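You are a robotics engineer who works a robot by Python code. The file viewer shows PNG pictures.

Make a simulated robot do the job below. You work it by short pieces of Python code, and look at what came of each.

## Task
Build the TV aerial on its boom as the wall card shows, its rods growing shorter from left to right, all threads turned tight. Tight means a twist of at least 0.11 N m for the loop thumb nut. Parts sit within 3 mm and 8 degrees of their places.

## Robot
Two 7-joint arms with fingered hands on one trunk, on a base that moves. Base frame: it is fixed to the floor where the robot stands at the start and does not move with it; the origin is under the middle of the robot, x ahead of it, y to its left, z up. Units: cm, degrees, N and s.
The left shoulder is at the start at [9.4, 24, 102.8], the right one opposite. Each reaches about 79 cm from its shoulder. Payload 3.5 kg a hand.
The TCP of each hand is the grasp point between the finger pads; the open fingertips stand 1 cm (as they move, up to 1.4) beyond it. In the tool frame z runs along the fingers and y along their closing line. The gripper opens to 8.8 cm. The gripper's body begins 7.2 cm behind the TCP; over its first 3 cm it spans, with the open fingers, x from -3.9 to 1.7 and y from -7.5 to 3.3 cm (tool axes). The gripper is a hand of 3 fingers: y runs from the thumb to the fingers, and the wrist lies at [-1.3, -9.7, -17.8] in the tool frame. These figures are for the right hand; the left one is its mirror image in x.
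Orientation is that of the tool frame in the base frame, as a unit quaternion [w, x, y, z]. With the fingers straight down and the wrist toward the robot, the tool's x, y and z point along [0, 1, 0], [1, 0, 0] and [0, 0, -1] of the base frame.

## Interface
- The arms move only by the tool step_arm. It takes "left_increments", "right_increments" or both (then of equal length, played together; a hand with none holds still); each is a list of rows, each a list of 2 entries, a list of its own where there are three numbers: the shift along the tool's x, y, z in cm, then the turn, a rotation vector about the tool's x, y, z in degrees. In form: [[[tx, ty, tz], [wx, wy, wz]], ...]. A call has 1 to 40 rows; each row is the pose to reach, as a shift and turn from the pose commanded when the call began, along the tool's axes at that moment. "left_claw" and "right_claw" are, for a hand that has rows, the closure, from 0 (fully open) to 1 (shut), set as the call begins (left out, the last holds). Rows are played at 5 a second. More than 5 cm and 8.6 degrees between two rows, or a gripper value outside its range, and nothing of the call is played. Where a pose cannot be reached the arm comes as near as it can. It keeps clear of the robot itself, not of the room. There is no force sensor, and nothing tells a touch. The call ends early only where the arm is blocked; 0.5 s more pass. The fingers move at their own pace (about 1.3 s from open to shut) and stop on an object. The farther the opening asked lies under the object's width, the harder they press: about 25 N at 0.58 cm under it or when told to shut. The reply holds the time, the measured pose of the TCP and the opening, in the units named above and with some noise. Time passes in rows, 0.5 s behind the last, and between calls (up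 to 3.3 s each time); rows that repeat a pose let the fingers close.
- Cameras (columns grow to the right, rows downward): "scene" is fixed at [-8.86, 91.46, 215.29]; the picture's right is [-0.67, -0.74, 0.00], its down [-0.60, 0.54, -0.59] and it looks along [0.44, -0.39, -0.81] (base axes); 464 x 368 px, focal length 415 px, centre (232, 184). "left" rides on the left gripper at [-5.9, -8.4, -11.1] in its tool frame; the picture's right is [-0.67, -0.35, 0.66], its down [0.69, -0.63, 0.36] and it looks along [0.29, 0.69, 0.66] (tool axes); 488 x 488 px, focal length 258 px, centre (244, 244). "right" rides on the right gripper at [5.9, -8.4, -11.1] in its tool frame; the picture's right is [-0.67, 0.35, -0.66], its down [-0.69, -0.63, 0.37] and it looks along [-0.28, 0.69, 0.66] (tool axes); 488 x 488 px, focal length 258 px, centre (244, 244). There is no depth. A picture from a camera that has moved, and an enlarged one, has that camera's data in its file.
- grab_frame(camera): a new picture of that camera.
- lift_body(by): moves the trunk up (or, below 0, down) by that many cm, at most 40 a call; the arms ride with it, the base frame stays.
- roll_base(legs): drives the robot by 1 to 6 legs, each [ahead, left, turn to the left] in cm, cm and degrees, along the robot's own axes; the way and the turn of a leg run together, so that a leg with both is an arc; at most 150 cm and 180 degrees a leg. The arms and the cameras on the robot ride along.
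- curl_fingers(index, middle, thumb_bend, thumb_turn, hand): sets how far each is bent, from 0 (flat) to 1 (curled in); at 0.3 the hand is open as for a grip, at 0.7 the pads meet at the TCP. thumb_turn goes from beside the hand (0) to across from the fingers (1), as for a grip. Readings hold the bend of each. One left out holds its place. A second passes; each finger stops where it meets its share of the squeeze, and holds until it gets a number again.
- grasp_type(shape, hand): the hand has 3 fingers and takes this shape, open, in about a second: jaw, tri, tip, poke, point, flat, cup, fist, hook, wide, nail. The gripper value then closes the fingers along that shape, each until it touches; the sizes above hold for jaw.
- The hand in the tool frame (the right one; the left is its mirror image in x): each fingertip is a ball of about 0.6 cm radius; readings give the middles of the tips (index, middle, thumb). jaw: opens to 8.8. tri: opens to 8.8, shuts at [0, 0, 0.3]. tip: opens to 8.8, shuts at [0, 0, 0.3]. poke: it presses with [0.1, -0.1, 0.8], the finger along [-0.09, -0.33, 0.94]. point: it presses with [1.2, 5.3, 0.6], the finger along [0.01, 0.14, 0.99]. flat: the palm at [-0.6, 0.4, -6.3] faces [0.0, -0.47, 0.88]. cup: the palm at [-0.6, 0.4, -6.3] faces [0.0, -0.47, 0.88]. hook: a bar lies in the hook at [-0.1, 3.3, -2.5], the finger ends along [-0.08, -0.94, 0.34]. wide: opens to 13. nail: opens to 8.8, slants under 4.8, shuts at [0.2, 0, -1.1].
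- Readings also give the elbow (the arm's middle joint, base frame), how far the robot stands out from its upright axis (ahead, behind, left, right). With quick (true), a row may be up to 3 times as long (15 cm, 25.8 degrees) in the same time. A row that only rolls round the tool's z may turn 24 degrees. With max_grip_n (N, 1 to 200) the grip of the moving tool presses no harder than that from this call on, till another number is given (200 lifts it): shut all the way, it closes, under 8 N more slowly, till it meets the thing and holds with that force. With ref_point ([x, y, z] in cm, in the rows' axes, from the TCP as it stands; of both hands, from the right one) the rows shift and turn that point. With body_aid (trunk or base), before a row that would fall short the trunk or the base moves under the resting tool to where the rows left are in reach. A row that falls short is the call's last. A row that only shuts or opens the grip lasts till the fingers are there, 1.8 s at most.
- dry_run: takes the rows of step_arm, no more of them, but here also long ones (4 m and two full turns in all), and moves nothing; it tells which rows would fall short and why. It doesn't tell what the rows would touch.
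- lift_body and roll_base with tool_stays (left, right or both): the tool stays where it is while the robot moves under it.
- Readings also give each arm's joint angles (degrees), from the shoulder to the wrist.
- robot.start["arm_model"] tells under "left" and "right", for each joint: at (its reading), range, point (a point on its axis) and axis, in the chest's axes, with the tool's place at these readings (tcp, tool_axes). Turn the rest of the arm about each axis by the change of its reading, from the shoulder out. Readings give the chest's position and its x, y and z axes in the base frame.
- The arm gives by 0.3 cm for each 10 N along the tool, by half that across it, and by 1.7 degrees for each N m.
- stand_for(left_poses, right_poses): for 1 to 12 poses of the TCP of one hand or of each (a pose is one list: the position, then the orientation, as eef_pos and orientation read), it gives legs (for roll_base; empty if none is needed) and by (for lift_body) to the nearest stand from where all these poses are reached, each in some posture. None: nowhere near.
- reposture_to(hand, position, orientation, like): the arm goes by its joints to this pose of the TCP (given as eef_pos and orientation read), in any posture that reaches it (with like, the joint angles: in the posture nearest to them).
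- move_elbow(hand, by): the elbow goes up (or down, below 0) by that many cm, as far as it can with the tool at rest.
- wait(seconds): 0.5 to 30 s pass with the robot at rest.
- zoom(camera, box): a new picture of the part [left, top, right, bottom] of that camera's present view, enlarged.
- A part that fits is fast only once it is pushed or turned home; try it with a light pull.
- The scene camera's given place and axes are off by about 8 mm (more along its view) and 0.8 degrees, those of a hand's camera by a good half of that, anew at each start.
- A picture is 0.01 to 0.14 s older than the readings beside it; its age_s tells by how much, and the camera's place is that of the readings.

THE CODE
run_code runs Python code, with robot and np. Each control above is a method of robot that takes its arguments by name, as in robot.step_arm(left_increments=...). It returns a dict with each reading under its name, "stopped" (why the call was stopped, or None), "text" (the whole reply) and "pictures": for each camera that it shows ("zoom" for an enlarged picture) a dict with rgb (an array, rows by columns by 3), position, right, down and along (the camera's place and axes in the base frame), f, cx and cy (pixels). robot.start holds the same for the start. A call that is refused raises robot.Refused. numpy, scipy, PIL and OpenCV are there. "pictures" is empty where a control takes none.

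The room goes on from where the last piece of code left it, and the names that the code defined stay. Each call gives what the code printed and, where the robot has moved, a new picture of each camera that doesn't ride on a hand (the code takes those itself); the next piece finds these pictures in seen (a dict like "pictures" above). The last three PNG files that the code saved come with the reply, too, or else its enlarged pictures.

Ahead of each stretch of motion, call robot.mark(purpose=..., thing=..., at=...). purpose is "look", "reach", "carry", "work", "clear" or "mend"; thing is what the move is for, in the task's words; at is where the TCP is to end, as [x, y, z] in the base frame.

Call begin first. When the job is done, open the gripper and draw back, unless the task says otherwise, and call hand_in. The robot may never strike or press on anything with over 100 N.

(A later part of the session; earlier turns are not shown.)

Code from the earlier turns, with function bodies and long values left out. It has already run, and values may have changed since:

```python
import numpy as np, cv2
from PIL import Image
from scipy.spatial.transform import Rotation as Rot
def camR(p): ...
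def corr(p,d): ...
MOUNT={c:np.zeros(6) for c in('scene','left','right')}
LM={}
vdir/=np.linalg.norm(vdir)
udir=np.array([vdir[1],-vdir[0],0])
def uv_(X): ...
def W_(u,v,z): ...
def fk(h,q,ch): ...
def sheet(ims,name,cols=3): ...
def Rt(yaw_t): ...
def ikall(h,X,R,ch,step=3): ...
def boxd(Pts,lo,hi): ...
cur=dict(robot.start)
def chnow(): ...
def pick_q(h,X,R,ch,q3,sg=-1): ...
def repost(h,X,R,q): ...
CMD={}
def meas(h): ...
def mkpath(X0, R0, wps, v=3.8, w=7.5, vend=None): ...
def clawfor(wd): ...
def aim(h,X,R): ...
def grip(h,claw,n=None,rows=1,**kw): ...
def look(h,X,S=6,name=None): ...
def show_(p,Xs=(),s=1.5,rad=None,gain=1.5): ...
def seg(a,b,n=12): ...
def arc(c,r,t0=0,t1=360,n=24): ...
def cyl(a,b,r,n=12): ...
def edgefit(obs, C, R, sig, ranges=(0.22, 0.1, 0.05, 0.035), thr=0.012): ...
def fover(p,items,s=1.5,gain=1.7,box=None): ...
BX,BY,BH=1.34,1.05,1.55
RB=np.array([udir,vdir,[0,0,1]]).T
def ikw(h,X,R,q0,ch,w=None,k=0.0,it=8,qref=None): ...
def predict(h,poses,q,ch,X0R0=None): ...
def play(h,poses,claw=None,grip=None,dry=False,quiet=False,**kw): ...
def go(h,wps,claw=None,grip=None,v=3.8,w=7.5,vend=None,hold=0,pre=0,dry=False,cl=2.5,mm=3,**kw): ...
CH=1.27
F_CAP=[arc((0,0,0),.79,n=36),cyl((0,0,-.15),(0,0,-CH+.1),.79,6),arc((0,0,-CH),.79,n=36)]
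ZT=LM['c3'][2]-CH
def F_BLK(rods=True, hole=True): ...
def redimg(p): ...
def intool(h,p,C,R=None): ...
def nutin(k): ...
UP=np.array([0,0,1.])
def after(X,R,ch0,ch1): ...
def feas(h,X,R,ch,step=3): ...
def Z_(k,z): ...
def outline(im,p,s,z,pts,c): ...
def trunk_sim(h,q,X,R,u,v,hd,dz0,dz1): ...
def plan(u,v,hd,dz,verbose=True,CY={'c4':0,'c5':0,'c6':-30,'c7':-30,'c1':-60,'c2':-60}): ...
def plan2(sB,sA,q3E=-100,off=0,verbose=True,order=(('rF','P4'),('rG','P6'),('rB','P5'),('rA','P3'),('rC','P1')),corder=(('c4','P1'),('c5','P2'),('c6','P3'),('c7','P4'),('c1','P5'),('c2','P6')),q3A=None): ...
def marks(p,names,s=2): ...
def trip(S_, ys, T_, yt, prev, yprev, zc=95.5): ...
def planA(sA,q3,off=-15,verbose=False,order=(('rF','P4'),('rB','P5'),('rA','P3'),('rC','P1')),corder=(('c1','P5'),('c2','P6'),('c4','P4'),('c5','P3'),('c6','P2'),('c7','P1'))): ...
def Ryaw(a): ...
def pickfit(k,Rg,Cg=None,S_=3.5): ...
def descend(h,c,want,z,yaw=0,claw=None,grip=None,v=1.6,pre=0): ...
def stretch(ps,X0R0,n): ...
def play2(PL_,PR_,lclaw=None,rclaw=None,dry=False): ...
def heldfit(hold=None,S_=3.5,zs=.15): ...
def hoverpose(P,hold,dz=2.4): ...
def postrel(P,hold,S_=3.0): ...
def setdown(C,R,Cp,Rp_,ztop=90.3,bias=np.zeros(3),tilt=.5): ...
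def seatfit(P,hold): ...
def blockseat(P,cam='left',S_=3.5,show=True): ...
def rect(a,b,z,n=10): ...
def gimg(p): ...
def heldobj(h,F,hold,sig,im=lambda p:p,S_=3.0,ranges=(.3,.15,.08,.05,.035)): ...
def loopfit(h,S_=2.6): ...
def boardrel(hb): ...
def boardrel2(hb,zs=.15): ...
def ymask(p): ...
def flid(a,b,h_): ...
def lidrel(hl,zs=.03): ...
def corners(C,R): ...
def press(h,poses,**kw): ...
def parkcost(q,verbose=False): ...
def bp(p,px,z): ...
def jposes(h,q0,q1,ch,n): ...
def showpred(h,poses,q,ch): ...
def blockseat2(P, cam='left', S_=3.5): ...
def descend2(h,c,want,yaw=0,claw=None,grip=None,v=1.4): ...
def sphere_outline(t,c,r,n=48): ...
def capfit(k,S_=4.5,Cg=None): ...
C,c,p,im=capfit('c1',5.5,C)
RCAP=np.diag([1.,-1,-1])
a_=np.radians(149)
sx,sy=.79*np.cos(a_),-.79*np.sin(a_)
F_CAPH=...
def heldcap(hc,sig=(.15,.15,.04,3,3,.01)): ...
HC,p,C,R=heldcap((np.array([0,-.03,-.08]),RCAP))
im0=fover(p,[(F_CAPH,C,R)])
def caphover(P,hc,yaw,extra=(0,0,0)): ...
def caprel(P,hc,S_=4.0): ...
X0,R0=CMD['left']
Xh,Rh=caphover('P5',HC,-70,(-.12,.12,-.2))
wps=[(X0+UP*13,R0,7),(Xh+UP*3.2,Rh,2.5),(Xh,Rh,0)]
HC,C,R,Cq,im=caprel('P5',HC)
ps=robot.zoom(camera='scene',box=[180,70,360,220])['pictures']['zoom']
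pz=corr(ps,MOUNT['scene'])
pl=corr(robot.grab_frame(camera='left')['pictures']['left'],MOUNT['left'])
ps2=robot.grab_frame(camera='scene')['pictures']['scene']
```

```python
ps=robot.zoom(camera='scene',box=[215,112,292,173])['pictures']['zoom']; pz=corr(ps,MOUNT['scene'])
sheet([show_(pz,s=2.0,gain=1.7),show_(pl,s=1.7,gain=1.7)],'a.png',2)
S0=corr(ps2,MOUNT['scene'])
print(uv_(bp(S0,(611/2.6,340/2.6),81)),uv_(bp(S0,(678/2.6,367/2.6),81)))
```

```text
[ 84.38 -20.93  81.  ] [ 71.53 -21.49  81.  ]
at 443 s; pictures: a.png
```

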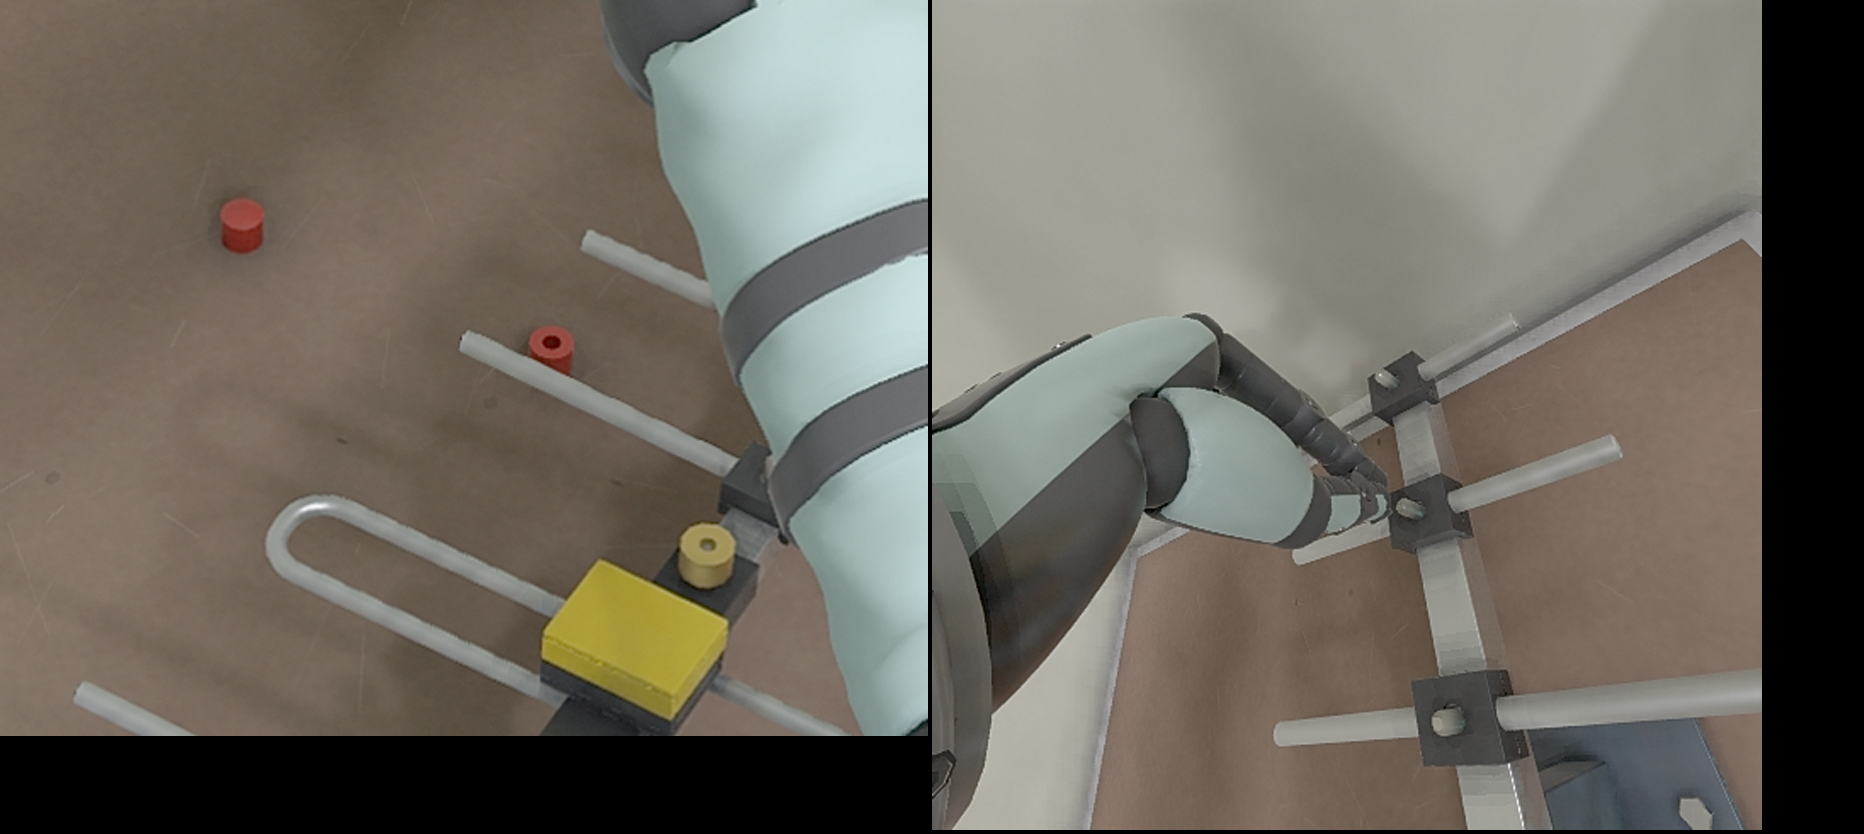

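```python
HS=np.array([[0,1.7,.27,.65],[0,-1.7,.25,.75],[0,-2.5,-2,.95],[0,-3,-4.5,1.2],[0,-2.3,-6.5,1.5],[-.3,2.6,-1.8,.7],[-.6,3,-4.2,.8],[-.7,2,-7,1.1],[.9,2.8,-3.2,.8],[.9,.5,-3.8,.7],
  [1.1,.4,-8.5,2.9],[2.9,1,-7.6,1.],[1.1,-3,-10.5,2.9],[1.3,-5.2,-12.3,3.5],[1.3,-7.5,-15,4.3],[1.3,-9.7,-17.8,5],[-5.9,-8.4,-11.1,2.5],[-4,-9,-14,2.2]])
HL={'P0':16,'P1':13.2,'P2':11.6,'P3':10,'P4':8.5,'P5':7,'P6':5.6}
SEG=[((58.9-L,uv_(LM[k])[1],89.77),(58.9+L,uv_(LM[k])[1],89.77),.42) for k,L in HL.items()]+[((58.9,9,90.2),(58.9,-47,90.2),1.6),((46,-1.3,89.8),(72.1,-1.3,89.8),.4),((46,-4.4,89.8),(72.1,-4.4,89.8),.4),((57,-2.9,91.3),(61,-2.9,91.3),1.9),((58.9,-27,80),(58.9,-27,89),2.5)]
def obsd(T,extra=()):
    d=np.minimum(np.minimum(T[:,1]+52,105.2-T[:,0]),T[:,2]-ZT); d=np.minimum(d,boxd(T,(84,9,80),(103,38,85)))
    for a,b,r in list(SEG)+list(extra):
        a,b=np.array(a,float),np.array(b,float); s=np.clip((T-a)@(b-a)/max(1e-9,(b-a)@(b-a)),0,1); d=np.minimum(d,np.linalg.norm(T-a-s[:,None]*(b-a),axis=1)-r)
    return d
def handcl(X,R,q=None,ch=None,extra=(),skip=2):
    Pw=X+HS[skip:,:3]@R.T; rr=HS[skip:,3]
    if q is not None:
        P_=fk('left',q,ch)[2]; s=np.linspace(0,1,6)[:,None]; Pw=np.vstack([Pw,P_[3]+(P_[5]-P_[3])*s,P_[1]+(P_[3]-P_[1])*s[3:]]); rr=np.r_[rr,[5.3]*9]
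    d=obsd(np.stack([Pw@udir,Pw@vdir,Pw[:,2]],1),extra)-rr; return d.min(),int(d.argmin())+skip
def Rl_(yaw,lean): return Rt(yaw)@Rot.from_euler('y',-lean,degrees=True).as_matrix()
print('wrist at lean +45, yaw -90',uv_(Rl_(-90,45)@np.array([1.3,-9.7,-17.8])))
PP=np.array([-.04,-.03,.27])
def pinchpose(Pw,yaw,lean): R=Rl_(yaw,lean); return Pw-R@PP,R
def simc(name,wps,X0,R0,q,extra=(),v=3.8,w=8.3):
    ps_=mkpath(X0,R0,wps,v,w); o=predict('left',ps_,q,chnow()); cl=[handcl(X,R,a[:7],chnow(),extra) for (X,R),a in zip(ps_,o)]; k=int(np.argmin([c[0] for c in cl]))
    print(f'{name:8s} n{len(ps_)} q',o[-1,:7].round(0).astype(int).tolist(),'m%.0f err%.1f dq%.0f |q6|min %.0f'%(o[:,7].min(),o[:,12].max(),o[:,13].max(),np.abs(o[:,5]).min()),'clear %.1f (sphere %d, row %d)'%(cl[k][0],cl[k][1],k))
    return ps_[-1][0],ps_[-1][1],o[-1,:7]
c1d=bp(pz,(551/2,343/2),81.55); print(uv_(c1d), uv_(bp(pz,(242/2,214/2),81.55)), uv_(LM['c2']))
EX=[((84.4,-21.1,80.9),(84.4,-21.1,81),1.0)]
for yaw0,site,yaw1,la in((-90,(90,-12),-30,50),(-80,(88,-10),-25,50),(-90,(88,-12),-45,50),(-90,(86,-8),-20,50),(-90,(86,-32),-60,50)):
    print(yaw0,site,yaw1,la)
    X,R=CMD['left']; q=np.array(cur['left_joint angles']); Pc=np.r_[c1d[:2],ZT+.76]; Ps=W_(*site,ZT+.8)
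    Xg,Rg=pinchpose(Pc,yaw0,la)
    X,R,q=simc('reach',[(X+UP*3.5,R,2),(W_(76,-28,96),Rl_(yaw0,25),5),(Xg-Rg[:,2]*9,Rg,3),(Xg,Rg,0)],X,R,q,EX)
    Xs_,Rs_=pinchpose(Ps,yaw1,la-90); Xm_,Rm_=pinchpose(Pc+udir*4+UP*1.5,yaw0+5,la-5)
    X,R,q=simc('flip1',[(Xm_,Rm_,2),(Xs_+UP*1.5,Rs_,1),(Xs_,Rs_,0)],X,R,q,EX)
    X,R,q=simc('back',[pinchpose(Ps,yaw1,la-45)+(0,),pinchpose(Ps,yaw1,la)+(0,)],X,R,q,EX)
    X,R,q=simc('flip2',[pinchpose(Ps+UP,yaw1,la-45)+(0,),pinchpose(Ps,yaw1,la-90)+(0,)],X,R,q,EX)
    X,R,q=simc('up',[pinchpose(Ps+UP*3,yaw1,0)+(0,)],X,R,q,EX)
```

```text
wrist at lean +45, yaw -90 [13.51  9.7  11.67]
[ 71.53 -21.4   81.55] [ 84.41 -21.04  81.55] [ 84.4  -21.06  81.54]
-90 (90, -12) -30 50
reach    n13 q [83, 14, -64, 10, 164, -111, -11] m0 err4.6 dq19 |q6|min 40 clear 1.2 (sphere 21, row 12)
flip1    n15 q [106, 21, -129, 55, 83, -62, 76] m2 err4.2 dq15 |q6|min 47 clear 1.3 (sphere 21, row 0)
back     n13 q [72, 36, -59, 29, 153, -55, -5] m11 err0.0 dq12 |q6|min 30 clear 1.3 (sphere 2, row 12)
flip2    n13 q [107, 20, -132, 55, 85, -60, 76] m15 err0.0 dq12 |q6|min 30 clear 1.5 (sphere 2, row 0)
up       n7 q [105, 43, -116, 63, 100, -34, 53] m16 err0.0 dq6 |q6|min 34 clear 1.9 (sphere 5, row 0)
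-80 (88, -10) -25 50
reach    n13 q [79, 19, -61, 21, 162, -95, -11] m0 err2.7 dq26 |q6|min 41 clear 0.5 (sphere 21, row 12)
flip1    n15 q [104, 26, -121, 63, 80, -74, 84] m2 err0.0 dq14 |q6|min 49 clear 1.4 (sphere 23, row 14)
back     n13 q [65, 49, -59, 55, 142, -38, 5] m22 err0.0 dq15 |q6|min 25 clear 1.3 (sphere 2, row 12)
flip2    n13 q [107, 24, -128, 63, 84, -70, 85] m19 err0.0 dq14 |q6|min 24 clear 1.4 (sphere 23, row 12)
up       n7 q [106, 48, -116, 74, 86, -38, 73] m20 err0.0 dq6 |q6|min 38 clear 1.9 (sphere 5, row 0)
-90 (88, -12) -45 50
reach    n13 q [83, 14, -64, 10, 164, -111, -11] m0 err4.6 dq19 |q6|min 40 clear 1.2 (sphere 21, row 12)
flip1    n14 q [170, -23, -52, 2, 142, -135, -172] m0 err75.1 dq66 |q6|min 97 clear -1.1 (sphere 16, row 10)
back     n13 q [170, -5, 3, 2, 137, -131, -172] m0 err91.4 dq42 |q6|min 131 clear -0.8 (sphere 17, row 0)
flip2    n13 q [170, 27, 7, 2, 115, -61, -172] m0 err108.1 dq33 |q6|min 61 clear -0.9 (sphere 17, row 11)
up       n7 q [170, 147, 117, 2, 164, -164, -124] m0 err116.7 dq67 |q6|min 32 clear -0.7 (sphere 17, row 0)
-90 (86, -8) -20 50
reach    n13 q [83, 14, -64, 10, 164, -111, -11] m0 err4.6 dq19 |q6|min 40 clear 1.2 (sphere 21, row 12)
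flip1    n16 q [170, -23, -44, 2, 147, -143, -172] m0 err75.9 dq66 |q6|min 97 clear 0.2 (sphere 16, row 12)
back     n13 q [170, 1, 2, 2, 130, -125, -172] m0 err91.7 dq43 |q6|min 125 clear 0.1 (sphere 16, row 2)
flip2    n13 q [170, 37, -12, 2, 95, -89, -172] m0 err98.5 dq28 |q6|min 89 clear 0.2 (sphere 16, row 9)
up       n7 q [168, 88, 96, 2, 164, -50, -172] m0 err110.6 dq61 |q6|min 3 clear 0.3 (sphere 16, row 2)
-90 (86, -32) -60 50
reach    n13 q [83, 14, -64, 10, 164, -111, -11] m0 err4.6 dq19 |q6|min 40 clear 1.2 (sphere 21, row 12)
flip1    n14 q [98, -3, -126, 19, 94, -42, 31] m2 err4.4 dq19 |q6|min 39 clear 0.4 (sphere 16, row 10)
back     n13 q [83, 7, -62, 4, 148, -75, -15] m2 err12.9 dq15 |q6|min 40 clear 0.2 (sphere 21, row 11)
flip2    n13 q [93, -8, -115, 4, 93, -42, 18] m2 err13.5 dq15 |q6|min 41 clear -0.8 (sphere 21, row 0)
up       n7 q [94, 9, -85, 19, 118, -51, -2] m2 err5.3 dq15 |q6|min 42 clear 1.5 (sphere 23, row 0)
at 443 s; pictures: none, as the robot has not moved
```

```python
cA=chnow(); Pc=np.r_[c1d[:2],ZT+.76]
def bestpost(X,R,extra=(),verbose=False):
    a=ikall('left',X,R,cA,4); a=a[(a[:,5]<-12)&(a[:,2]<0)&(a[:,0]>25)]
    if len(a)==0: return None
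    cl=np.array([handcl(X,R,b[:7],cA,extra,skip=8)[0] for b in a]); s=np.minimum(a[:,7]/15,cl/1.5); i=s.argmax(); return a[i,:8].round(0).astype(int).tolist(),round(cl[i],1),handcl(X,R,a[i,:7],cA,extra,skip=8)[1],int(((a[:,7]>10)&(cl>1)).sum())
for yaw in(-100,-90,-80,-70,-60):
    for la in(25,35,45):
        print(yaw,la,bestpost(*pinchpose(Pc,yaw,la),EX))
```

```text
-100 25 ([74, 17, -32, 39, 120, -103, -15, 37], np.float64(1.2), 16, 4)
-100 35 None
-100 45 None
-90 25 ([74, 28, -53, 53, 128, -82, -10, 36], np.float64(1.1), 16, 5)
-90 35 ([74, 18, -35, 35, 126, -100, -9, 33], np.float64(1.2), 16, 3)
-90 45 None
-80 25 ([70, 32, -51, 63, 119, -73, 0, 45], np.float64(1.2), 16, 5)
-80 35 ([74, 30, -58, 52, 138, -76, -6, 26], np.float64(1.0), 16, 3)
-80 45 ([94, 24, -123, 36, -142, -78, -32, 22], np.float64(1.0), 16, 0)
-70 25 ([66, 34, -49, 72, 107, -67, 14, 57], np.float64(0.7), 13, 0)
-70 35 ([70, 35, -57, 64, 127, -64, 4, 37], np.float64(1.0), 16, 5)
-70 45 ([74, 34, -67, 54, 150, -65, -6, 14], np.float64(0.6), 16, 0)
-60 25 ([62, 35, -46, 80, 94, -64, 29, 58], np.float64(-0.5), 13, 0)
-60 35 ([66, 38, -55, 74, 113, -55, 18, 51], np.float64(0.2), 13, 0)
-60 45 ([98, 38, -120, 67, -147, -40, -45, 17], np.float64(0.6), 16, 0)
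at 443 s; pictures: none, as the robot has not moved
```

```python
print('ends',[uv_(bp(pz,np.array(a)/2,89.77)).round(2) for a in[(466,342),(586,241),(79,692),(268,540)]])
for yaw0,la0,q3 in((-85,25,-55),(-85,28,-58),(-80,28,-58),(-90,25,-55)):
    Xg,Rg=pinchpose(Pc,yaw0,la0); Xh=Xg-Rg[:,2]*12
    qg=pick_q('left',Xg,Rg,cA,q3); qh=qg
    for s in np.linspace(0,1,7)[1:]: qh=ikw('left',Xg+(Xh-Xg)*s,Rg,qh,cA)
    q0=np.array(cur['left_joint angles']); cl=[]
    for s in np.linspace(0,1,15):
        qq=q0+(qh-q0)*s; X,R=fk('left',qq,cA)[:2]; cl.append((round(float(handcl(X,R,qq,cA,EX,skip=0)[0]),1),uv_(X).round(0).astype(int).tolist()))
    print(yaw0,la0,qh.round(0),uv_(Xh).round(1)); print('  ',cl[::2])
    X,R,q=simc('reach',[(Xg,Rg,0)],Xh,Rg,qh,EX)
    Pw=Xg+HS[:,:3]@Rg.T; print('    ',(obsd(np.stack([Pw@udir,Pw@vdir,Pw[:,2]],1),EX)-HS[:,3]).round(1))
    for site,yaw1 in(((89,-10),-25),((90,-12),-30)):
        Ps=W_(*site,ZT+.85); Xs_,Rs_=pinchpose(Ps,yaw1,-48); Xm_,Rm_=pinchpose(Pc+udir*6+vdir*1+UP*2,yaw0+10,la0-3)
        X1,R1,q1=simc('flip1',[(Xm_,Rm_,3),(Xs_+UP*1.5,Rs_,1),(Xs_,Rs_,0)],X,R,q,EX)
        X1,R1,q1=simc('back',[pinchpose(Ps,yaw1,0)+(0,),pinchpose(Ps,yaw1,45)+(0,)],X1,R1,q1,EX)
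        X1,R1,q1=simc('flip2',[pinchpose(Ps+UP*.6,yaw1,0)+(0,),pinchpose(Ps,yaw1,-45)+(0,)],X1,R1,q1,EX)
```

```text
ends [array([ 70.76, -13.08,  89.77]), array([ 69.56, -19.36,  89.77]), array([73.85,  6.67, 89.77]), array([71.96, -2.  , 89.77])]
-85 25 [ 86.  31. -52.  46. 137. -91.  -3.] [ 76.7 -21.   92.1]
   [(0.5, [59, -39, 93]), (1.6, [61, -38, 94]), (3.4, [63, -37, 95]), (4.3, [66, -35, 95]), (4.3, [69, -33, 95]), (4.5, [71, -29, 95]), (5.4, [74, -26, 94]), (5.2, [77, -21, 92])]
reach    n5 q [73, 31, -55, 58, 126, -75, -6] m29 err0.0 dq5 |q6|min 75 clear 1.1 (sphere 16, row 4)
     [0.1 0.  1.9 3.7 2.6 2.  4.2 4.2 2.7 3.4 3.  5.7 3.2 2.6 3.2 5.  1.1 3.4]
flip1    n14 q [88, 25, -90, 55, 60, -93, 75] m39 err0.0 dq10 |q6|min 63 clear 0.8 (sphere 22, row 13)
back     n13 q [62, 45, -47, 53, 121, -44, 15] m43 err0.0 dq11 |q6|min 41 clear 1.5 (sphere 5, row 0)
flip2    n13 q [90, 27, -93, 57, 63, -90, 76] m48 err0.0 dq10 |q6|min 40 clear 1.4 (sphere 23, row 12)
flip1    n13 q [88, 23, -89, 51, 56, -87, 68] m39 err0.0 dq10 |q6|min 63 clear 0.8 (sphere 22, row 12)
back     n13 q [68, 36, -42, 36, 127, -55, 5] m34 err0.0 dq10 |q6|min 47 clear 1.3 (sphere 21, row 12)
flip2    n13 q [89, 25, -91, 53, 59, -84, 69] m39 err0.0 dq9 |q6|min 47 clear 1.4 (sphere 5, row 12)
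-85 28 [ 88.  29. -56.  37. 144. -93.  -6.] [ 77.3 -20.9  91.9]
   [(0.5, [59, -39, 93]), (1.9, [61, -39, 94]), (3.9, [64, -37, 95]), (4.6, [67, -35, 95]), (4.7, [70, -33, 95]), (4.9, [73, -29, 95]), (5.9, [75, -25, 93]), (5.6, [77, -21, 92])]
reach    n5 q [75, 30, -59, 55, 133, -75, -9] m22 err0.0 dq6 |q6|min 75 clear 1.1 (sphere 16, row 4)
     [0.1 0.  1.8 3.8 3.  2.  4.2 4.4 2.6 3.2 3.4 5.3 3.6 3.  3.5 5.3 1.1 3.4]
flip1    n14 q [92, 25, -99, 55, 66, -90, 77] m32 err0.0 dq10 |q6|min 60 clear 0.9 (sphere 23, row 13)
back     n13 q [64, 46, -53, 53, 127, -42, 13] m37 err0.0 dq12 |q6|min 37 clear 1.5 (sphere 5, row 0)
flip2    n13 q [94, 26, -102, 57, 69, -86, 78] m42 err0.0 dq11 |q6|min 36 clear 1.4 (sphere 23, row 12)
flip1    n14 q [91, 23, -97, 51, 62, -84, 70] m32 err0.0 dq9 |q6|min 59 clear 1.0 (sphere 23, row 13)
back     n13 q [69, 37, -47, 36, 132, -54, 3] m32 err0.0 dq10 |q6|min 43 clear 1.5 (sphere 5, row 0)
flip2    n13 q [93, 24, -100, 53, 65, -81, 71] m37 err0.0 dq10 |q6|min 43 clear 1.4 (sphere 5, row 12)
-80 28 [ 85.  33. -55.  47. 139. -87.  -1.] [ 77.2 -20.4  91.9]
   [(0.5, [59, -39, 93]), (1.5, [61, -38, 94]), (3.3, [63, -37, 95]), (4.0, [66, -35, 95]), (4.0, [69, -32, 95]), (4.0, [72, -29, 94]), (5.3, [75, -25, 93]), (5.5, [77, -20, 92])]
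reach    n5 q [73, 33, -58, 60, 127, -70, -3] m27 err0.0 dq5 |q6|min 70 clear 1.2 (sphere 16, row 4)
     [0.1 0.  1.8 3.8 2.8 2.  4.2 4.4 2.6 3.2 3.2 5.3 3.4 2.3 2.9 4.7 1.2 3.3]
flip1    n14 q [91, 25, -96, 55, 64, -91, 76] m37 err0.0 dq10 |q6|min 60 clear 0.9 (sphere 23, row 13)
back     n13 q [64, 46, -51, 53, 125, -42, 14] m39 err0.0 dq11 |q6|min 38 clear 1.5 (sphere 5, row 0)
flip2    n13 q [92, 27, -99, 57, 67, -88, 77] m44 err0.0 dq11 |q6|min 38 clear 1.4 (sphere 23, row 12)
flip1    n13 q [90, 23, -95, 51, 60, -85, 70] m37 err0.0 dq9 |q6|min 59 clear 1.0 (sphere 22, row 12)
back     n13 q [69, 37, -46, 36, 130, -54, 4] m34 err0.0 dq10 |q6|min 44 clear 1.4 (sphere 21, row 12)
flip2    n13 q [92, 25, -97, 53, 63, -82, 70] m38 err0.0 dq10 |q6|min 44 clear 1.4 (sphere 5, row 12)
-90 25 [ 89.  27. -53.  35. 141. -97.  -9.] [ 76.8 -21.4  92.1]
   [(0.5, [59, -39, 93]), (2.0, [61, -39, 95]), (4.3, [64, -38, 95]), (4.9, [67, -36, 96]), (5.1, [69, -33, 96]), (5.3, [72, -30, 95]), (5.9, [75, -26, 94]), (5.4, [77, -21, 92])]
reach    n5 q [75, 28, -56, 53, 131, -80, -11] m24 err0.0 dq6 |q6|min 80 clear 1.1 (sphere 16, row 4)
     [0.1 0.  1.9 3.8 2.8 2.  4.2 4.2 2.7 3.4 3.1 5.7 3.4 3.3 3.8 5.5 1.1 3.6]
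flip1    n14 q [89, 25, -92, 55, 62, -93, 75] m34 err0.0 dq10 |q6|min 64 clear 0.9 (sphere 23, row 13)
back     n13 q [63, 45, -49, 53, 123, -43, 15] m41 err0.0 dq11 |q6|min 40 clear 1.5 (sphere 5, row 0)
flip2    n13 q [91, 27, -95, 57, 65, -89, 76] m46 err0.0 dq11 |q6|min 39 clear 1.4 (sphere 23, row 12)
flip1    n14 q [89, 23, -91, 51, 58, -86, 69] m34 err0.0 dq10 |q6|min 63 clear 0.8 (sphere 22, row 13)
back     n13 q [68, 36, -43, 36, 128, -55, 5] m34 err0.0 dq10 |q6|min 46 clear 1.3 (sphere 21, row 12)
flip2    n13 q [90, 25, -94, 53, 61, -83, 70] m39 err0.0 dq9 |q6|min 46 clear 1.4 (sphere 5, row 12)
at 443 s; pictures: none, as the robot has not moved
```

```python
HL={'P0':15.1,'P1':12.1,'P2':10.9,'P3':9.7,'P4':8.4,'P5':7,'P6':5.6}
SEG[:7]=[((58.9-L,uv_(LM[k])[1],89.77),(58.9+L,uv_(LM[k])[1],89.77),.42) for k,L in HL.items()]
yaw0,la0=-85,28
Xg,Rg=pinchpose(Pc,yaw0,la0); qg=pick_q('left',Xg,Rg,cA,-58)
for dist in(8,9,10,11):
    Xh=Xg-Rg[:,2]*dist; qh=qg
    for s in np.linspace(0,1,7)[1:]: qh=ikw('left',Xg+(Xh-Xg)*s,Rg,qh,cA)
    q0=np.array(cur['left_joint angles']); cl=[]
    for s in np.linspace(0,1,21):
        qq=q0+(qh-q0)*s; X,R=fk('left',qq,cA)[:2]; cl.append(round(float(handcl(X,R,qq,cA,EX,skip=0)[0]),1))
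    print(dist,cl)
    if min(cl[3:])>2.0 and cl[1]>cl[0]: break
robot.mark(purpose='mend',thing='fallen red cap',at=[float(v) for v in Xg])
r=repost('left',Xh,Rg,qh)
C,c,p,im=capfit('c1',6,np.r_[c1d[:2],81.55])
pl=look('left',c1d,1.0)
sheet([im,show_(pl,s=1.5)],'a.png',2)
```

```text
8 [0.5, 0.5, 0.7, 1.0, 1.4, 2.0, 2.4, 2.4, 2.5, 2.4, 2.1, 2.0, 2.0, 2.1, 2.1, 1.8, 2.3, 3.4, 3.8, 3.8, 4.5]
9 [0.5, 0.6, 0.9, 1.3, 1.7, 2.3, 2.8, 2.8, 2.9, 2.9, 2.6, 2.5, 2.7, 2.8, 2.7, 2.5, 2.9, 3.9, 4.2, 4.2, 4.7]
10 [0.5, 0.7, 1.0, 1.5, 2.1, 2.7, 3.1, 3.2, 3.3, 3.4, 3.2, 3.1, 3.4, 3.6, 3.4, 3.3, 3.7, 4.6, 4.7, 4.7, 5.1]
11 [0.5, 0.8, 1.2, 1.7, 2.4, 3.1, 3.5, 3.6, 3.8, 4.0, 3.8, 3.8, 4.2, 4.4, 4.2, 4.2, 4.5, 5.3, 5.3, 5.3, 5.7]
t 444.9 left tcp [ 76.81 -20.99  90.91] err [-0.04 -0.02 -0.06] rot [ 0.14  0.07 -0.09] w 0.03 q [86.6, 29.7, -55.6, 41.2, 142.0, -90.8, -5.3] el [ 64.   9. 107.] tips [[-0.2, 0.35, 0.38], [0.74, -0.19, -4.84], [0.0, -0.16, 0.21]] chestz 110.51
c1 [ 71.39 -21.35  81.55] q 0.54 in tool [-0.46 -0.06 10.71]
at 445 s; pictures: scene, a.png
```

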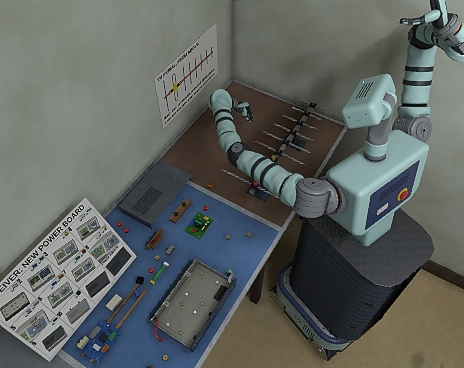

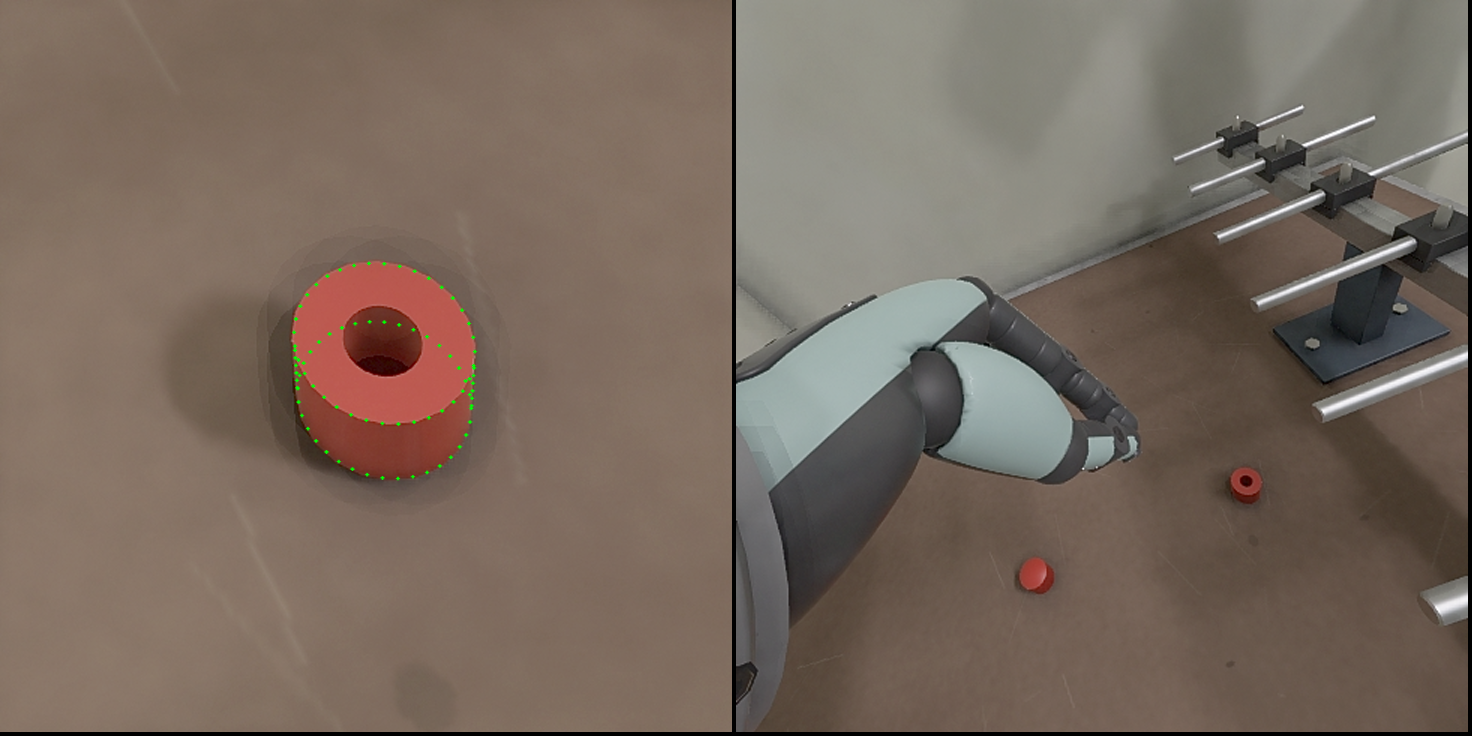

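```python
PP=np.array([-.05,-.04,.27])
X0,R0=CMD['left']; Rm=meas('left')[1]
cpin=intool('left',p,C-UP*.47); d=R0@(cpin-PP)
wps=[(X0+d-R0[:,2]*4,R0,2),(X0+d,R0,0)]
simc('reach',wps,X0,R0,np.array(cur['left_joint angles']),EX)
r=go('left',wps,claw=clawfor(2.8),grip=4,v=2.4,cl=0)
C,c,p,im=capfit('c1',5.5,C)
cpin=intool('left',p,C-UP*.47); print('pinch point in tool',cpin, 'tip heights',[round(float((meas('left')[0]+meas('left')[1]@np.array(t))[2]-ZT),2) for t in cur['left_fingertips']])
Image.fromarray(im).save('a.png')
```

```text
reach    n5 q [75, 30, -58, 55, 132, -75, -8] m23 err0.0 dq6 |q6|min 75 clear 1.4 (sphere 16, row 4)
t 446.6 left tcp [ 71.48 -21.34  81.46] err [-0.13  0.06 -0.01] rot [0.06 0.05 0.04] w 3.01 q [74.1, 30.6, -57.1, 57.0, 130.3, -75.7, -6.6] el [ 63.  12. 100.] tips [[0.0, 1.97, 0.27], [0.7, -0.37, -3.93], [-0.02, -2.15, 0.17]] chestz 110.51
c1 [ 71.46 -21.37  81.55] q 0.62 in tool [-0.14 -0.02 -0.19]
pinch point in tool [ 0.08 -0.02  0.23] tip heights [0.94, 4.33, 1.04]
at 447 s; pictures: scene, a.png
```

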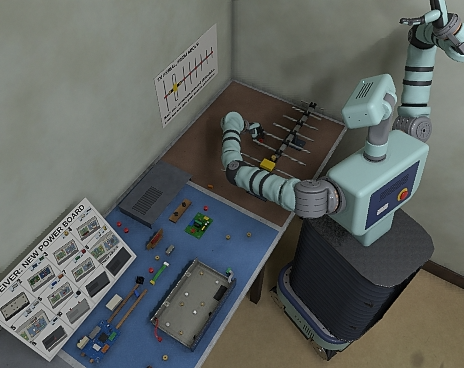

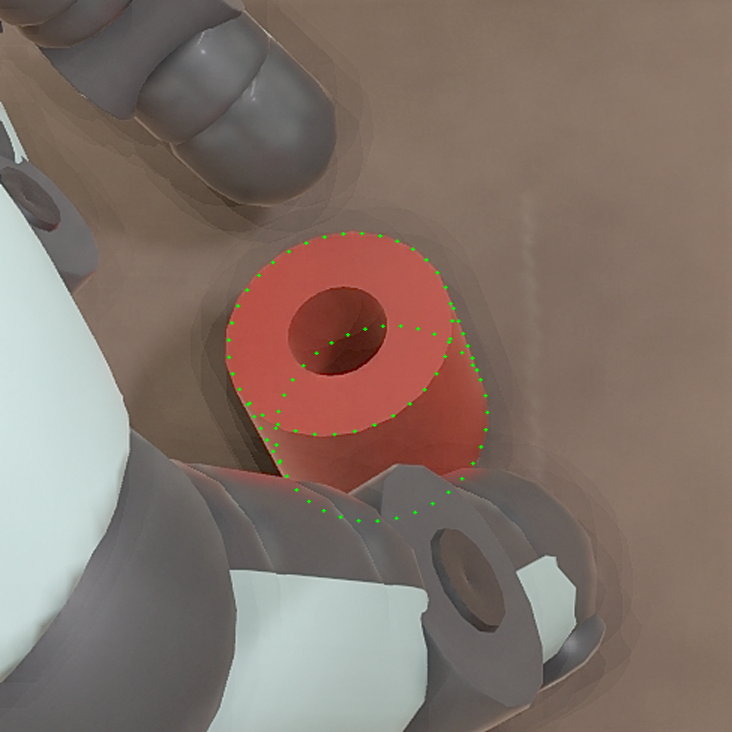

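```python
X0,R0=CMD['left']; d=R0@(cpin-PP)*1.15-UP*.06
r=play('left',[(X0+d,R0)])
C,c,p,im=capfit('c1',5.5,C)
cpin=intool('left',p,C-UP*.47); print('pinch point in tool',cpin, 'offset (u,v,z)',uv_(R0@(cpin-PP)),'tip heights',[round(float((meas('left')[0]+meas('left')[1]@np.array(t))[2]-ZT),2) for t in cur['left_fingertips']])
Image.fromarray(im).save('a.png')
```

```text
t 446.9 left tcp [ 71.56 -21.42  81.34] err [-0.2  -0.01 -0.05] rot [ 0.19 -0.04  0.01] w 3.01 q [74.2, 30.3, -56.9, 56.0, 130.6, -76.1, -7.1] el [ 63.  12. 100.] tips [[0.0, 1.97, 0.27], [0.7, -0.37, -3.93], [-0.02, -2.15, 0.17]] chestz 110.51
c1 [ 71.48 -21.41  81.56] q 0.51 in tool [-0.32  0.01 -0.1 ]
pinch point in tool [-0.09  0.02  0.32] offset (u,v,z) [-0.06 -0.06 -0.02] tip heights [0.82, 4.2, 0.93]
at 447 s; pictures: scene, a.png
```

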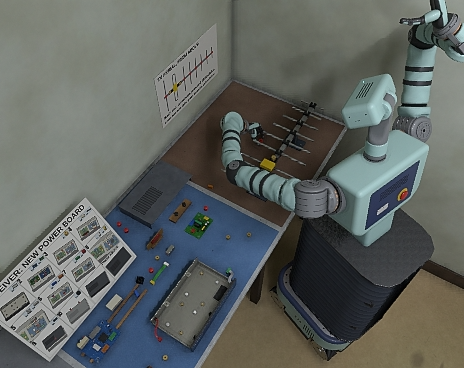

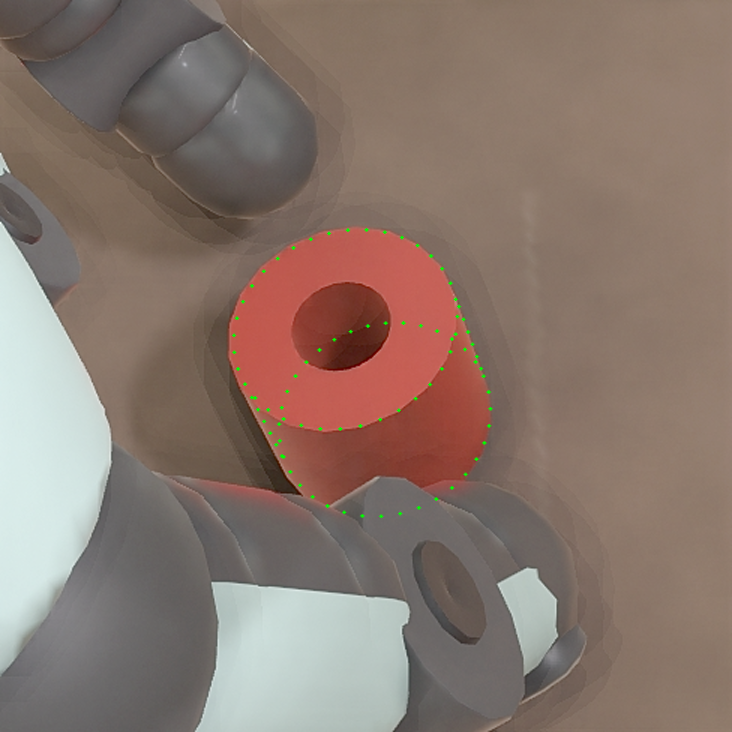

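```python
r=grip('left',1.0,4)
F_CAPO=F_CAP+[arc((0,0,0),.34,n=20)]
Rin=intool('left',p,C,RB)[1]
HO,p,C,R=heldobj('left',F_CAPO,(c,Rin),[.15,.15,.02,1,1,.01],im=redimg,S_=5.0,ranges=(.2,.12,.08,.05,.035))
print('pinch point',HO[0]-HO[1][:,2]*.47)
Image.fromarray(fover(p,[(F_CAPO,C,R)])).save('a.png')
```

```text
t 448.6 left tcp [ 71.56 -21.42  81.35] err [-0.2  -0.01 -0.04] rot [0.06 0.05 0.04] w 1.29 q [74.2, 30.3, -56.9, 56.1, 130.6, -76.0, -7.0] el [ 63.  12. 100.] tips [[-0.05, 0.97, 0.23], [0.7, -0.18, -4.4], [0.02, -1.29, 0.17]] chestz 110.5
held [-0.33  0.05 -0.1 ] change [-0.01 -0.03  0.01 -0.7   1.18 -0.  ] q 0.53 up axis [0.02 0.01 1.  ]
pinch point [-0.12  0.05  0.32]
at 449 s; pictures: scene, a.png
```

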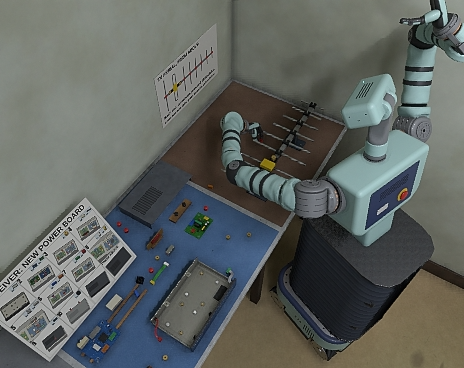

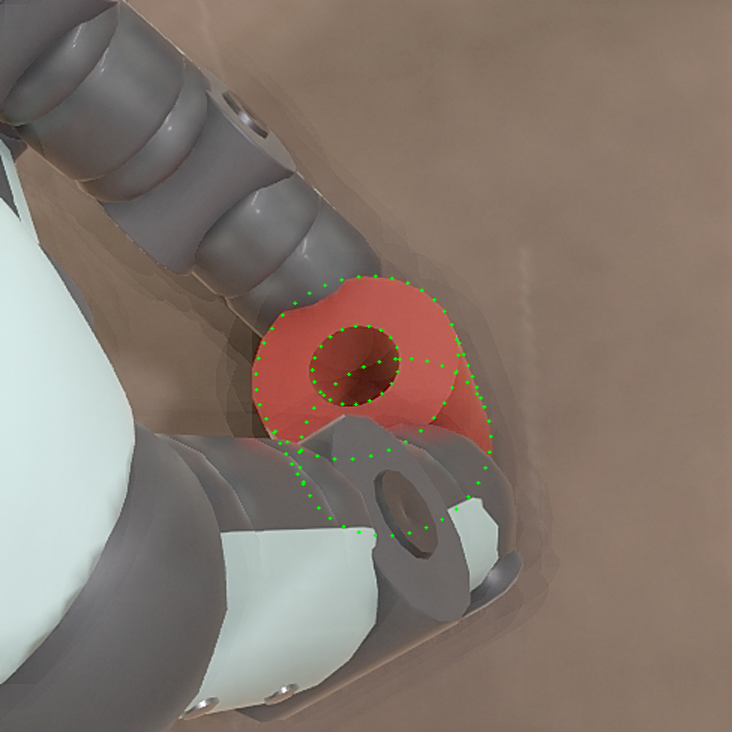

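```python
PPh=HO[0]-HO[1][:,2]*.47
def pp2(Pw,yaw,lean,pp=None):
    R=Rl_(yaw,lean); return Pw-R@(PPh if pp is None else pp),R
X0,R0=CMD['left']; site=(89,-10); yaw1=-25
Ps=W_(*site,ZT+1.12); Xs_,Rs_=pp2(Ps,yaw1,-48); Xm_,Rm_=pp2(Pc+udir*6+vdir*1.5+UP*1.5,yaw0+12,la0-6)
wps=[(X0+UP*1.2+udir*.5,R0,.6),(Xm_,Rm_,3),(Xs_+UP*.9,Rs_,.5),(Xs_,Rs_,0)]
simc('flip1',wps,X0,R0,np.array(cur['left_joint angles']),EX)
print(go('left',wps,dry=True,w=8.3,cl=-2))
```

```text
flip1    n14 q [90, 25, -94, 55, 63, -92, 76] m33 err0.0 dq10 |q6|min 60 clear 1.2 (sphere 16, row 8)
(14, 'pred q [90, 25, -94, 55, 63, -92, 76] m33 cl2.0 dq10 el[ 63.   7. 106.]', 'every row is in reach')
at 449 s; pictures: scene
```

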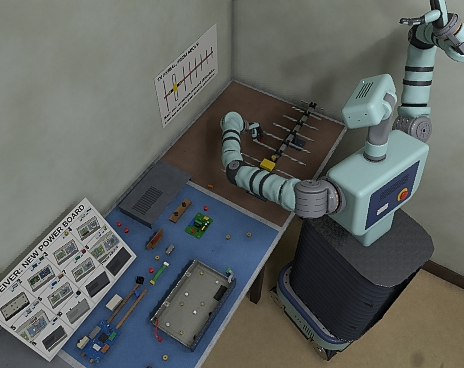

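```python
Xm_,Rm_=pp2(Pc+udir*8.5+vdir*3+UP*1.5,yaw0+15,la0-10)
wps=[(X0+UP*1.2+udir*.5,R0,.6),(Xm_,Rm_,3),(Xs_+UP*.9,Rs_,.5),(Xs_,Rs_,0)]
ps_=mkpath(X0,R0,wps,3.8,8.3); o=predict('left',ps_,np.array(cur['left_joint angles']),chnow())
cls=[handcl(X,R,a[:7],chnow(),EX) for (X,R),a in zip(ps_,o)]; print([(round(float(a),1),b) for a,b in cls])
assert min(a for a,b in cls)>1.15
robot.mark(purpose='mend',thing='fallen red cap',at=[float(v) for v in Xs_])
r=go('left',wps,w=8.3,cl=-2)
HO,p,C,R=heldobj('left',F_CAPO,HO,[.15,.15,.1,4,4,.01],im=redimg,S_=5.0,ranges=(.2,.12,.08,.05,.035))
print('pinch point',HO[0]-HO[1][:,2]*.47, 'cap centre height',(C-R[:,2]*.635)[2]-ZT)
pl=look('left',c1d,1.0)
sheet([fover(p,[(F_CAPO,C,R)]),show_(pl,s=1.5)],'a.png',2)
```

```text
[(2.6, 16), (3.2, 16), (3.4, 8), (2.7, 5), (2.4, 5), (2.5, 16), (1.8, 16), (1.3, 16), (1.1, 16), (1.5, 16), (2.4, 16), (2.5, 17), (2.4, 23), (1.4, 22)]
Traceback (most recent call last):
  File "code270", line 6, in <module>
    assert min(a for a,b in cls)>1.15
           ^^^^^^^^^^^^^^^^^^^^^^^^^^
AssertionError
at 449 s; pictures: none, as the robot has not moved
```

```python
opts=[]
for mid,ym,lm in(((82,-16),-72,22),((83.5,-15),-65,18),((84,-15),-60,20),((85,-14),-55,15)):
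  for site,yaw1 in(((89,-10),-25),((90,-10),-25),((90,-8),-20)):
    Ps=W_(*site,ZT+1.12); Xs_,Rs_=pp2(Ps,yaw1,-48); Xm_,Rm_=pp2(W_(*mid,ZT+2.3),ym,lm)
    wps=[(X0+UP*1.2+udir*.5,R0,.6),(Xm_,Rm_,3),(Xs_+UP*.9,Rs_,.5),(Xs_,Rs_,0)]
    ps_=mkpath(X0,R0,wps,4.3,8.4); o=predict('left',ps_,np.array(cur['left_joint angles']),chnow())
    cls=[handcl(X,R,a[:7],chnow(),EX) for (X,R),a in zip(ps_,o)]; print(mid,site,len(ps_),'m%.0f'%o[:,7].min(),[round(float(a),1) for a,b in cls]); opts.append((wps,Ps,yaw1))
```

```text
(82, -16) (89, -10) 14 m32 [2.7, 3.3, 3.1, 3.0, 3.4, 3.3, 3.1, 2.1, 1.5, 1.5, 2.2, 2.7, 2.6, 1.4]
(82, -16) (90, -10) 15 m32 [2.6, 3.3, 3.2, 3.0, 3.3, 3.3, 3.2, 3.0, 2.2, 1.9, 2.2, 2.7, 2.7, 2.6, 1.6]
(82, -16) (90, -8) 15 m32 [2.6, 3.3, 3.2, 3.1, 3.4, 3.3, 3.2, 3.1, 2.4, 2.0, 2.2, 2.7, 2.7, 2.6, 1.7]
(83.5, -15) (89, -10) 14 m33 [2.6, 3.3, 3.2, 3.4, 3.5, 3.4, 3.3, 2.3, 1.7, 1.7, 2.4, 2.7, 2.5, 1.4]
(83.5, -15) (90, -10) 14 m33 [2.6, 3.3, 3.2, 3.4, 3.5, 3.4, 3.3, 2.7, 2.2, 2.2, 2.8, 2.7, 2.6, 1.6]
(83.5, -15) (90, -8) 15 m33 [2.6, 3.3, 3.3, 3.3, 3.5, 3.4, 3.3, 3.2, 2.6, 2.2, 2.4, 2.8, 2.7, 2.6, 1.7]
(84, -15) (89, -10) 14 m33 [2.6, 3.3, 3.0, 3.4, 3.5, 3.4, 3.3, 2.7, 2.1, 2.0, 2.6, 2.7, 2.6, 1.4]
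(84, -15) (90, -10) 14 m33 [2.6, 3.3, 3.0, 3.4, 3.5, 3.4, 3.3, 3.1, 2.5, 2.6, 2.8, 2.7, 2.6, 1.6]
(84, -15) (90, -8) 15 m33 [2.6, 3.3, 3.2, 3.3, 3.5, 3.4, 3.3, 3.2, 3.0, 2.6, 2.7, 2.8, 2.7, 2.6, 1.7]
(85, -14) (89, -10) 14 m33 [2.6, 3.3, 3.4, 3.5, 3.6, 3.5, 3.4, 2.8, 2.1, 2.0, 2.6, 2.7, 2.5, 1.4]
(85, -14) (90, -10) 14 m33 [2.6, 3.3, 3.4, 3.5, 3.6, 3.5, 3.4, 3.1, 2.6, 2.6, 2.9, 2.7, 2.6, 1.6]
(85, -14) (90, -8) 15 m33 [2.6, 3.3, 3.4, 3.3, 3.6, 3.5, 3.4, 3.3, 3.0, 2.7, 2.8, 2.8, 2.7, 2.6, 1.7]
at 449 s; pictures: none, as the robot has not moved
```

```python
wps,Ps,yaw1=opts[7]
robot.mark(purpose='mend',thing='fallen red cap',at=[float(v) for v in wps[-1][0]])
r=go('left',wps,v=4.3,w=8.4,cl=-2)
HO,p,C,R=heldobj('left',F_CAPO,HO,[.15,.15,.1,4,4,.01],im=redimg,S_=5.0,ranges=(.2,.12,.08,.05,.035))
print('pinch point',HO[0]-HO[1][:,2]*.47, 'cap centre height',(C-R[:,2]*.635)[2]-ZT)
pl=look('left',c1d,1.0)
sheet([fover(p,[(F_CAPO,C,R)]),show_(pl,s=1.5)],'a.png',2)
```

```text
t 451.9 left tcp [ 89.94 -10.02  81.83] err [0.05 0.1  0.13] rot [-0.08  0.01  0.03] w 1.3 q [88.0, 25.1, -89.4, 53.7, 59.6, -92.5, 73.0] el [ 63.   7. 105.] tips [[-0.05, 0.97, 0.23], [0.66, -0.34, -4.54], [0.02, -1.29, 0.17]] chestz 110.51
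held [-0.36 -0.   -0.15] change [-0.    0.05  0.06 -0.53  0.77 -0.  ] q 0.64 up axis [-0.43 -0.86  0.27]
pinch point [-0.15  0.01  0.27] cap centre height 1.1098675378264176
at 452 s; pictures: scene, a.png
```

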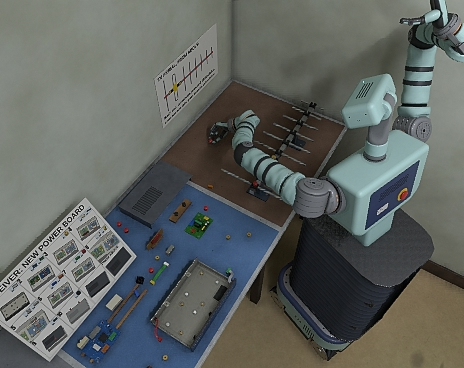

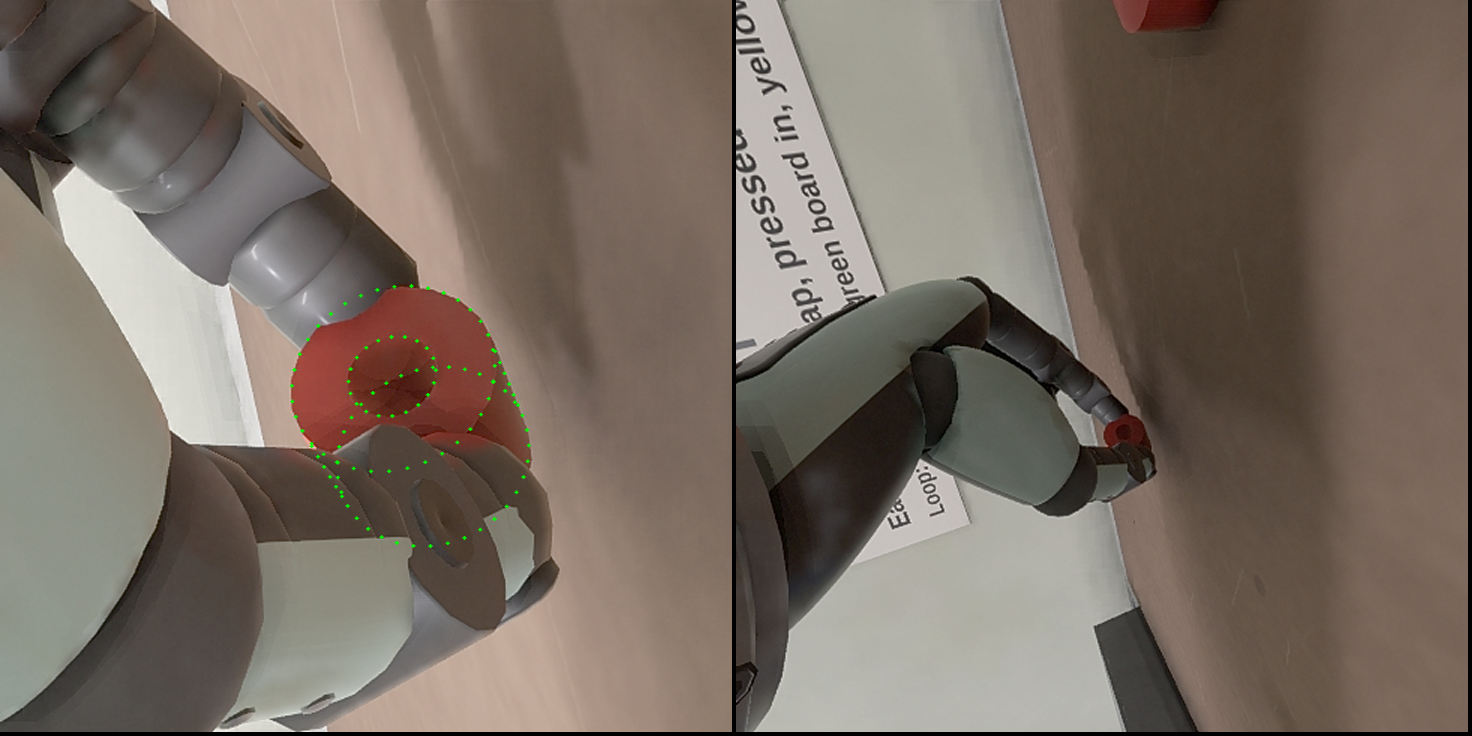

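```python
X0,R0=CMD['left']
r=play('left',[(X0-UP*.25,R0)])
r=grip('left',clawfor(3.0))
def sideR(ax):
    a=np.array([ax[0],ax[1],0.]); a/=np.linalg.norm(a); return np.stack([UP*1.,np.cross(a,UP),a],1)
def sidefit(Cc,ax,S_=5.5):
    R=sideR(ax); C=np.r_[Cc[:2],ZT+.785]+R[:,2]*.635; p=look('left',C-R[:,2]*.6,S_)
    C,R,x,q_=edgefit([(redimg(p),F_CAPO)],C,R,[.02,.3,.3,8,.01,.01],ranges=(.45,.3,.2,.1,.05,.035))
    Cc=C-R[:,2]*.635; a=uv_(R[:,2]); print('centre',uv_(Cc),'open end toward %.1f'%np.degrees(np.arctan2(a[1],a[0])),'q %.2f'%q_,'in tool',intool('left',p,Cc)); return Cc,R,p,fover(p,[(F_CAPO,C,R)])
Cc,Rs2,p,im=sidefit(C-R[:,2]*.635+R[:,2]*.15,R[:,2])
ps=robot.zoom(camera='scene',box=[180,112,257,173])['pictures']['zoom']
sheet([im,show_(ps,s=2.0,gain=1.7)],'a.png',2)
```

```text
t 452.4 left tcp [ 89.92 -10.09  81.32] err [ 0.03  0.03 -0.13] rot [-0.03  0.11  0.15] w 1.3 q [87.7, 24.8, -89.5, 53.0, 59.3, -92.0, 72.8] el [ 63.   7. 105.] tips [[-0.05, 0.97, 0.23], [0.66, -0.34, -4.54], [0.02, -1.29, 0.17]] chestz 110.5
t 453.8 left tcp [ 89.84 -10.14  81.36] err [-0.05 -0.02 -0.09] rot [-0.11  0.04  0.11] w 2.98 q [87.7, 24.7, -89.4, 53.0, 59.3, -91.9, 72.8] el [ 63.   7. 104.] tips [[-0.04, 2.02, 0.24], [0.76, -0.34, -4.0], [-0.02, -2.12, 0.24]] chestz 110.5
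centre [89.75 -9.71 81.05] open end toward -128.1 q 0.38 in tool [-0.12 -0.34  0.41]
at 454 s; pictures: scene, a.png
```

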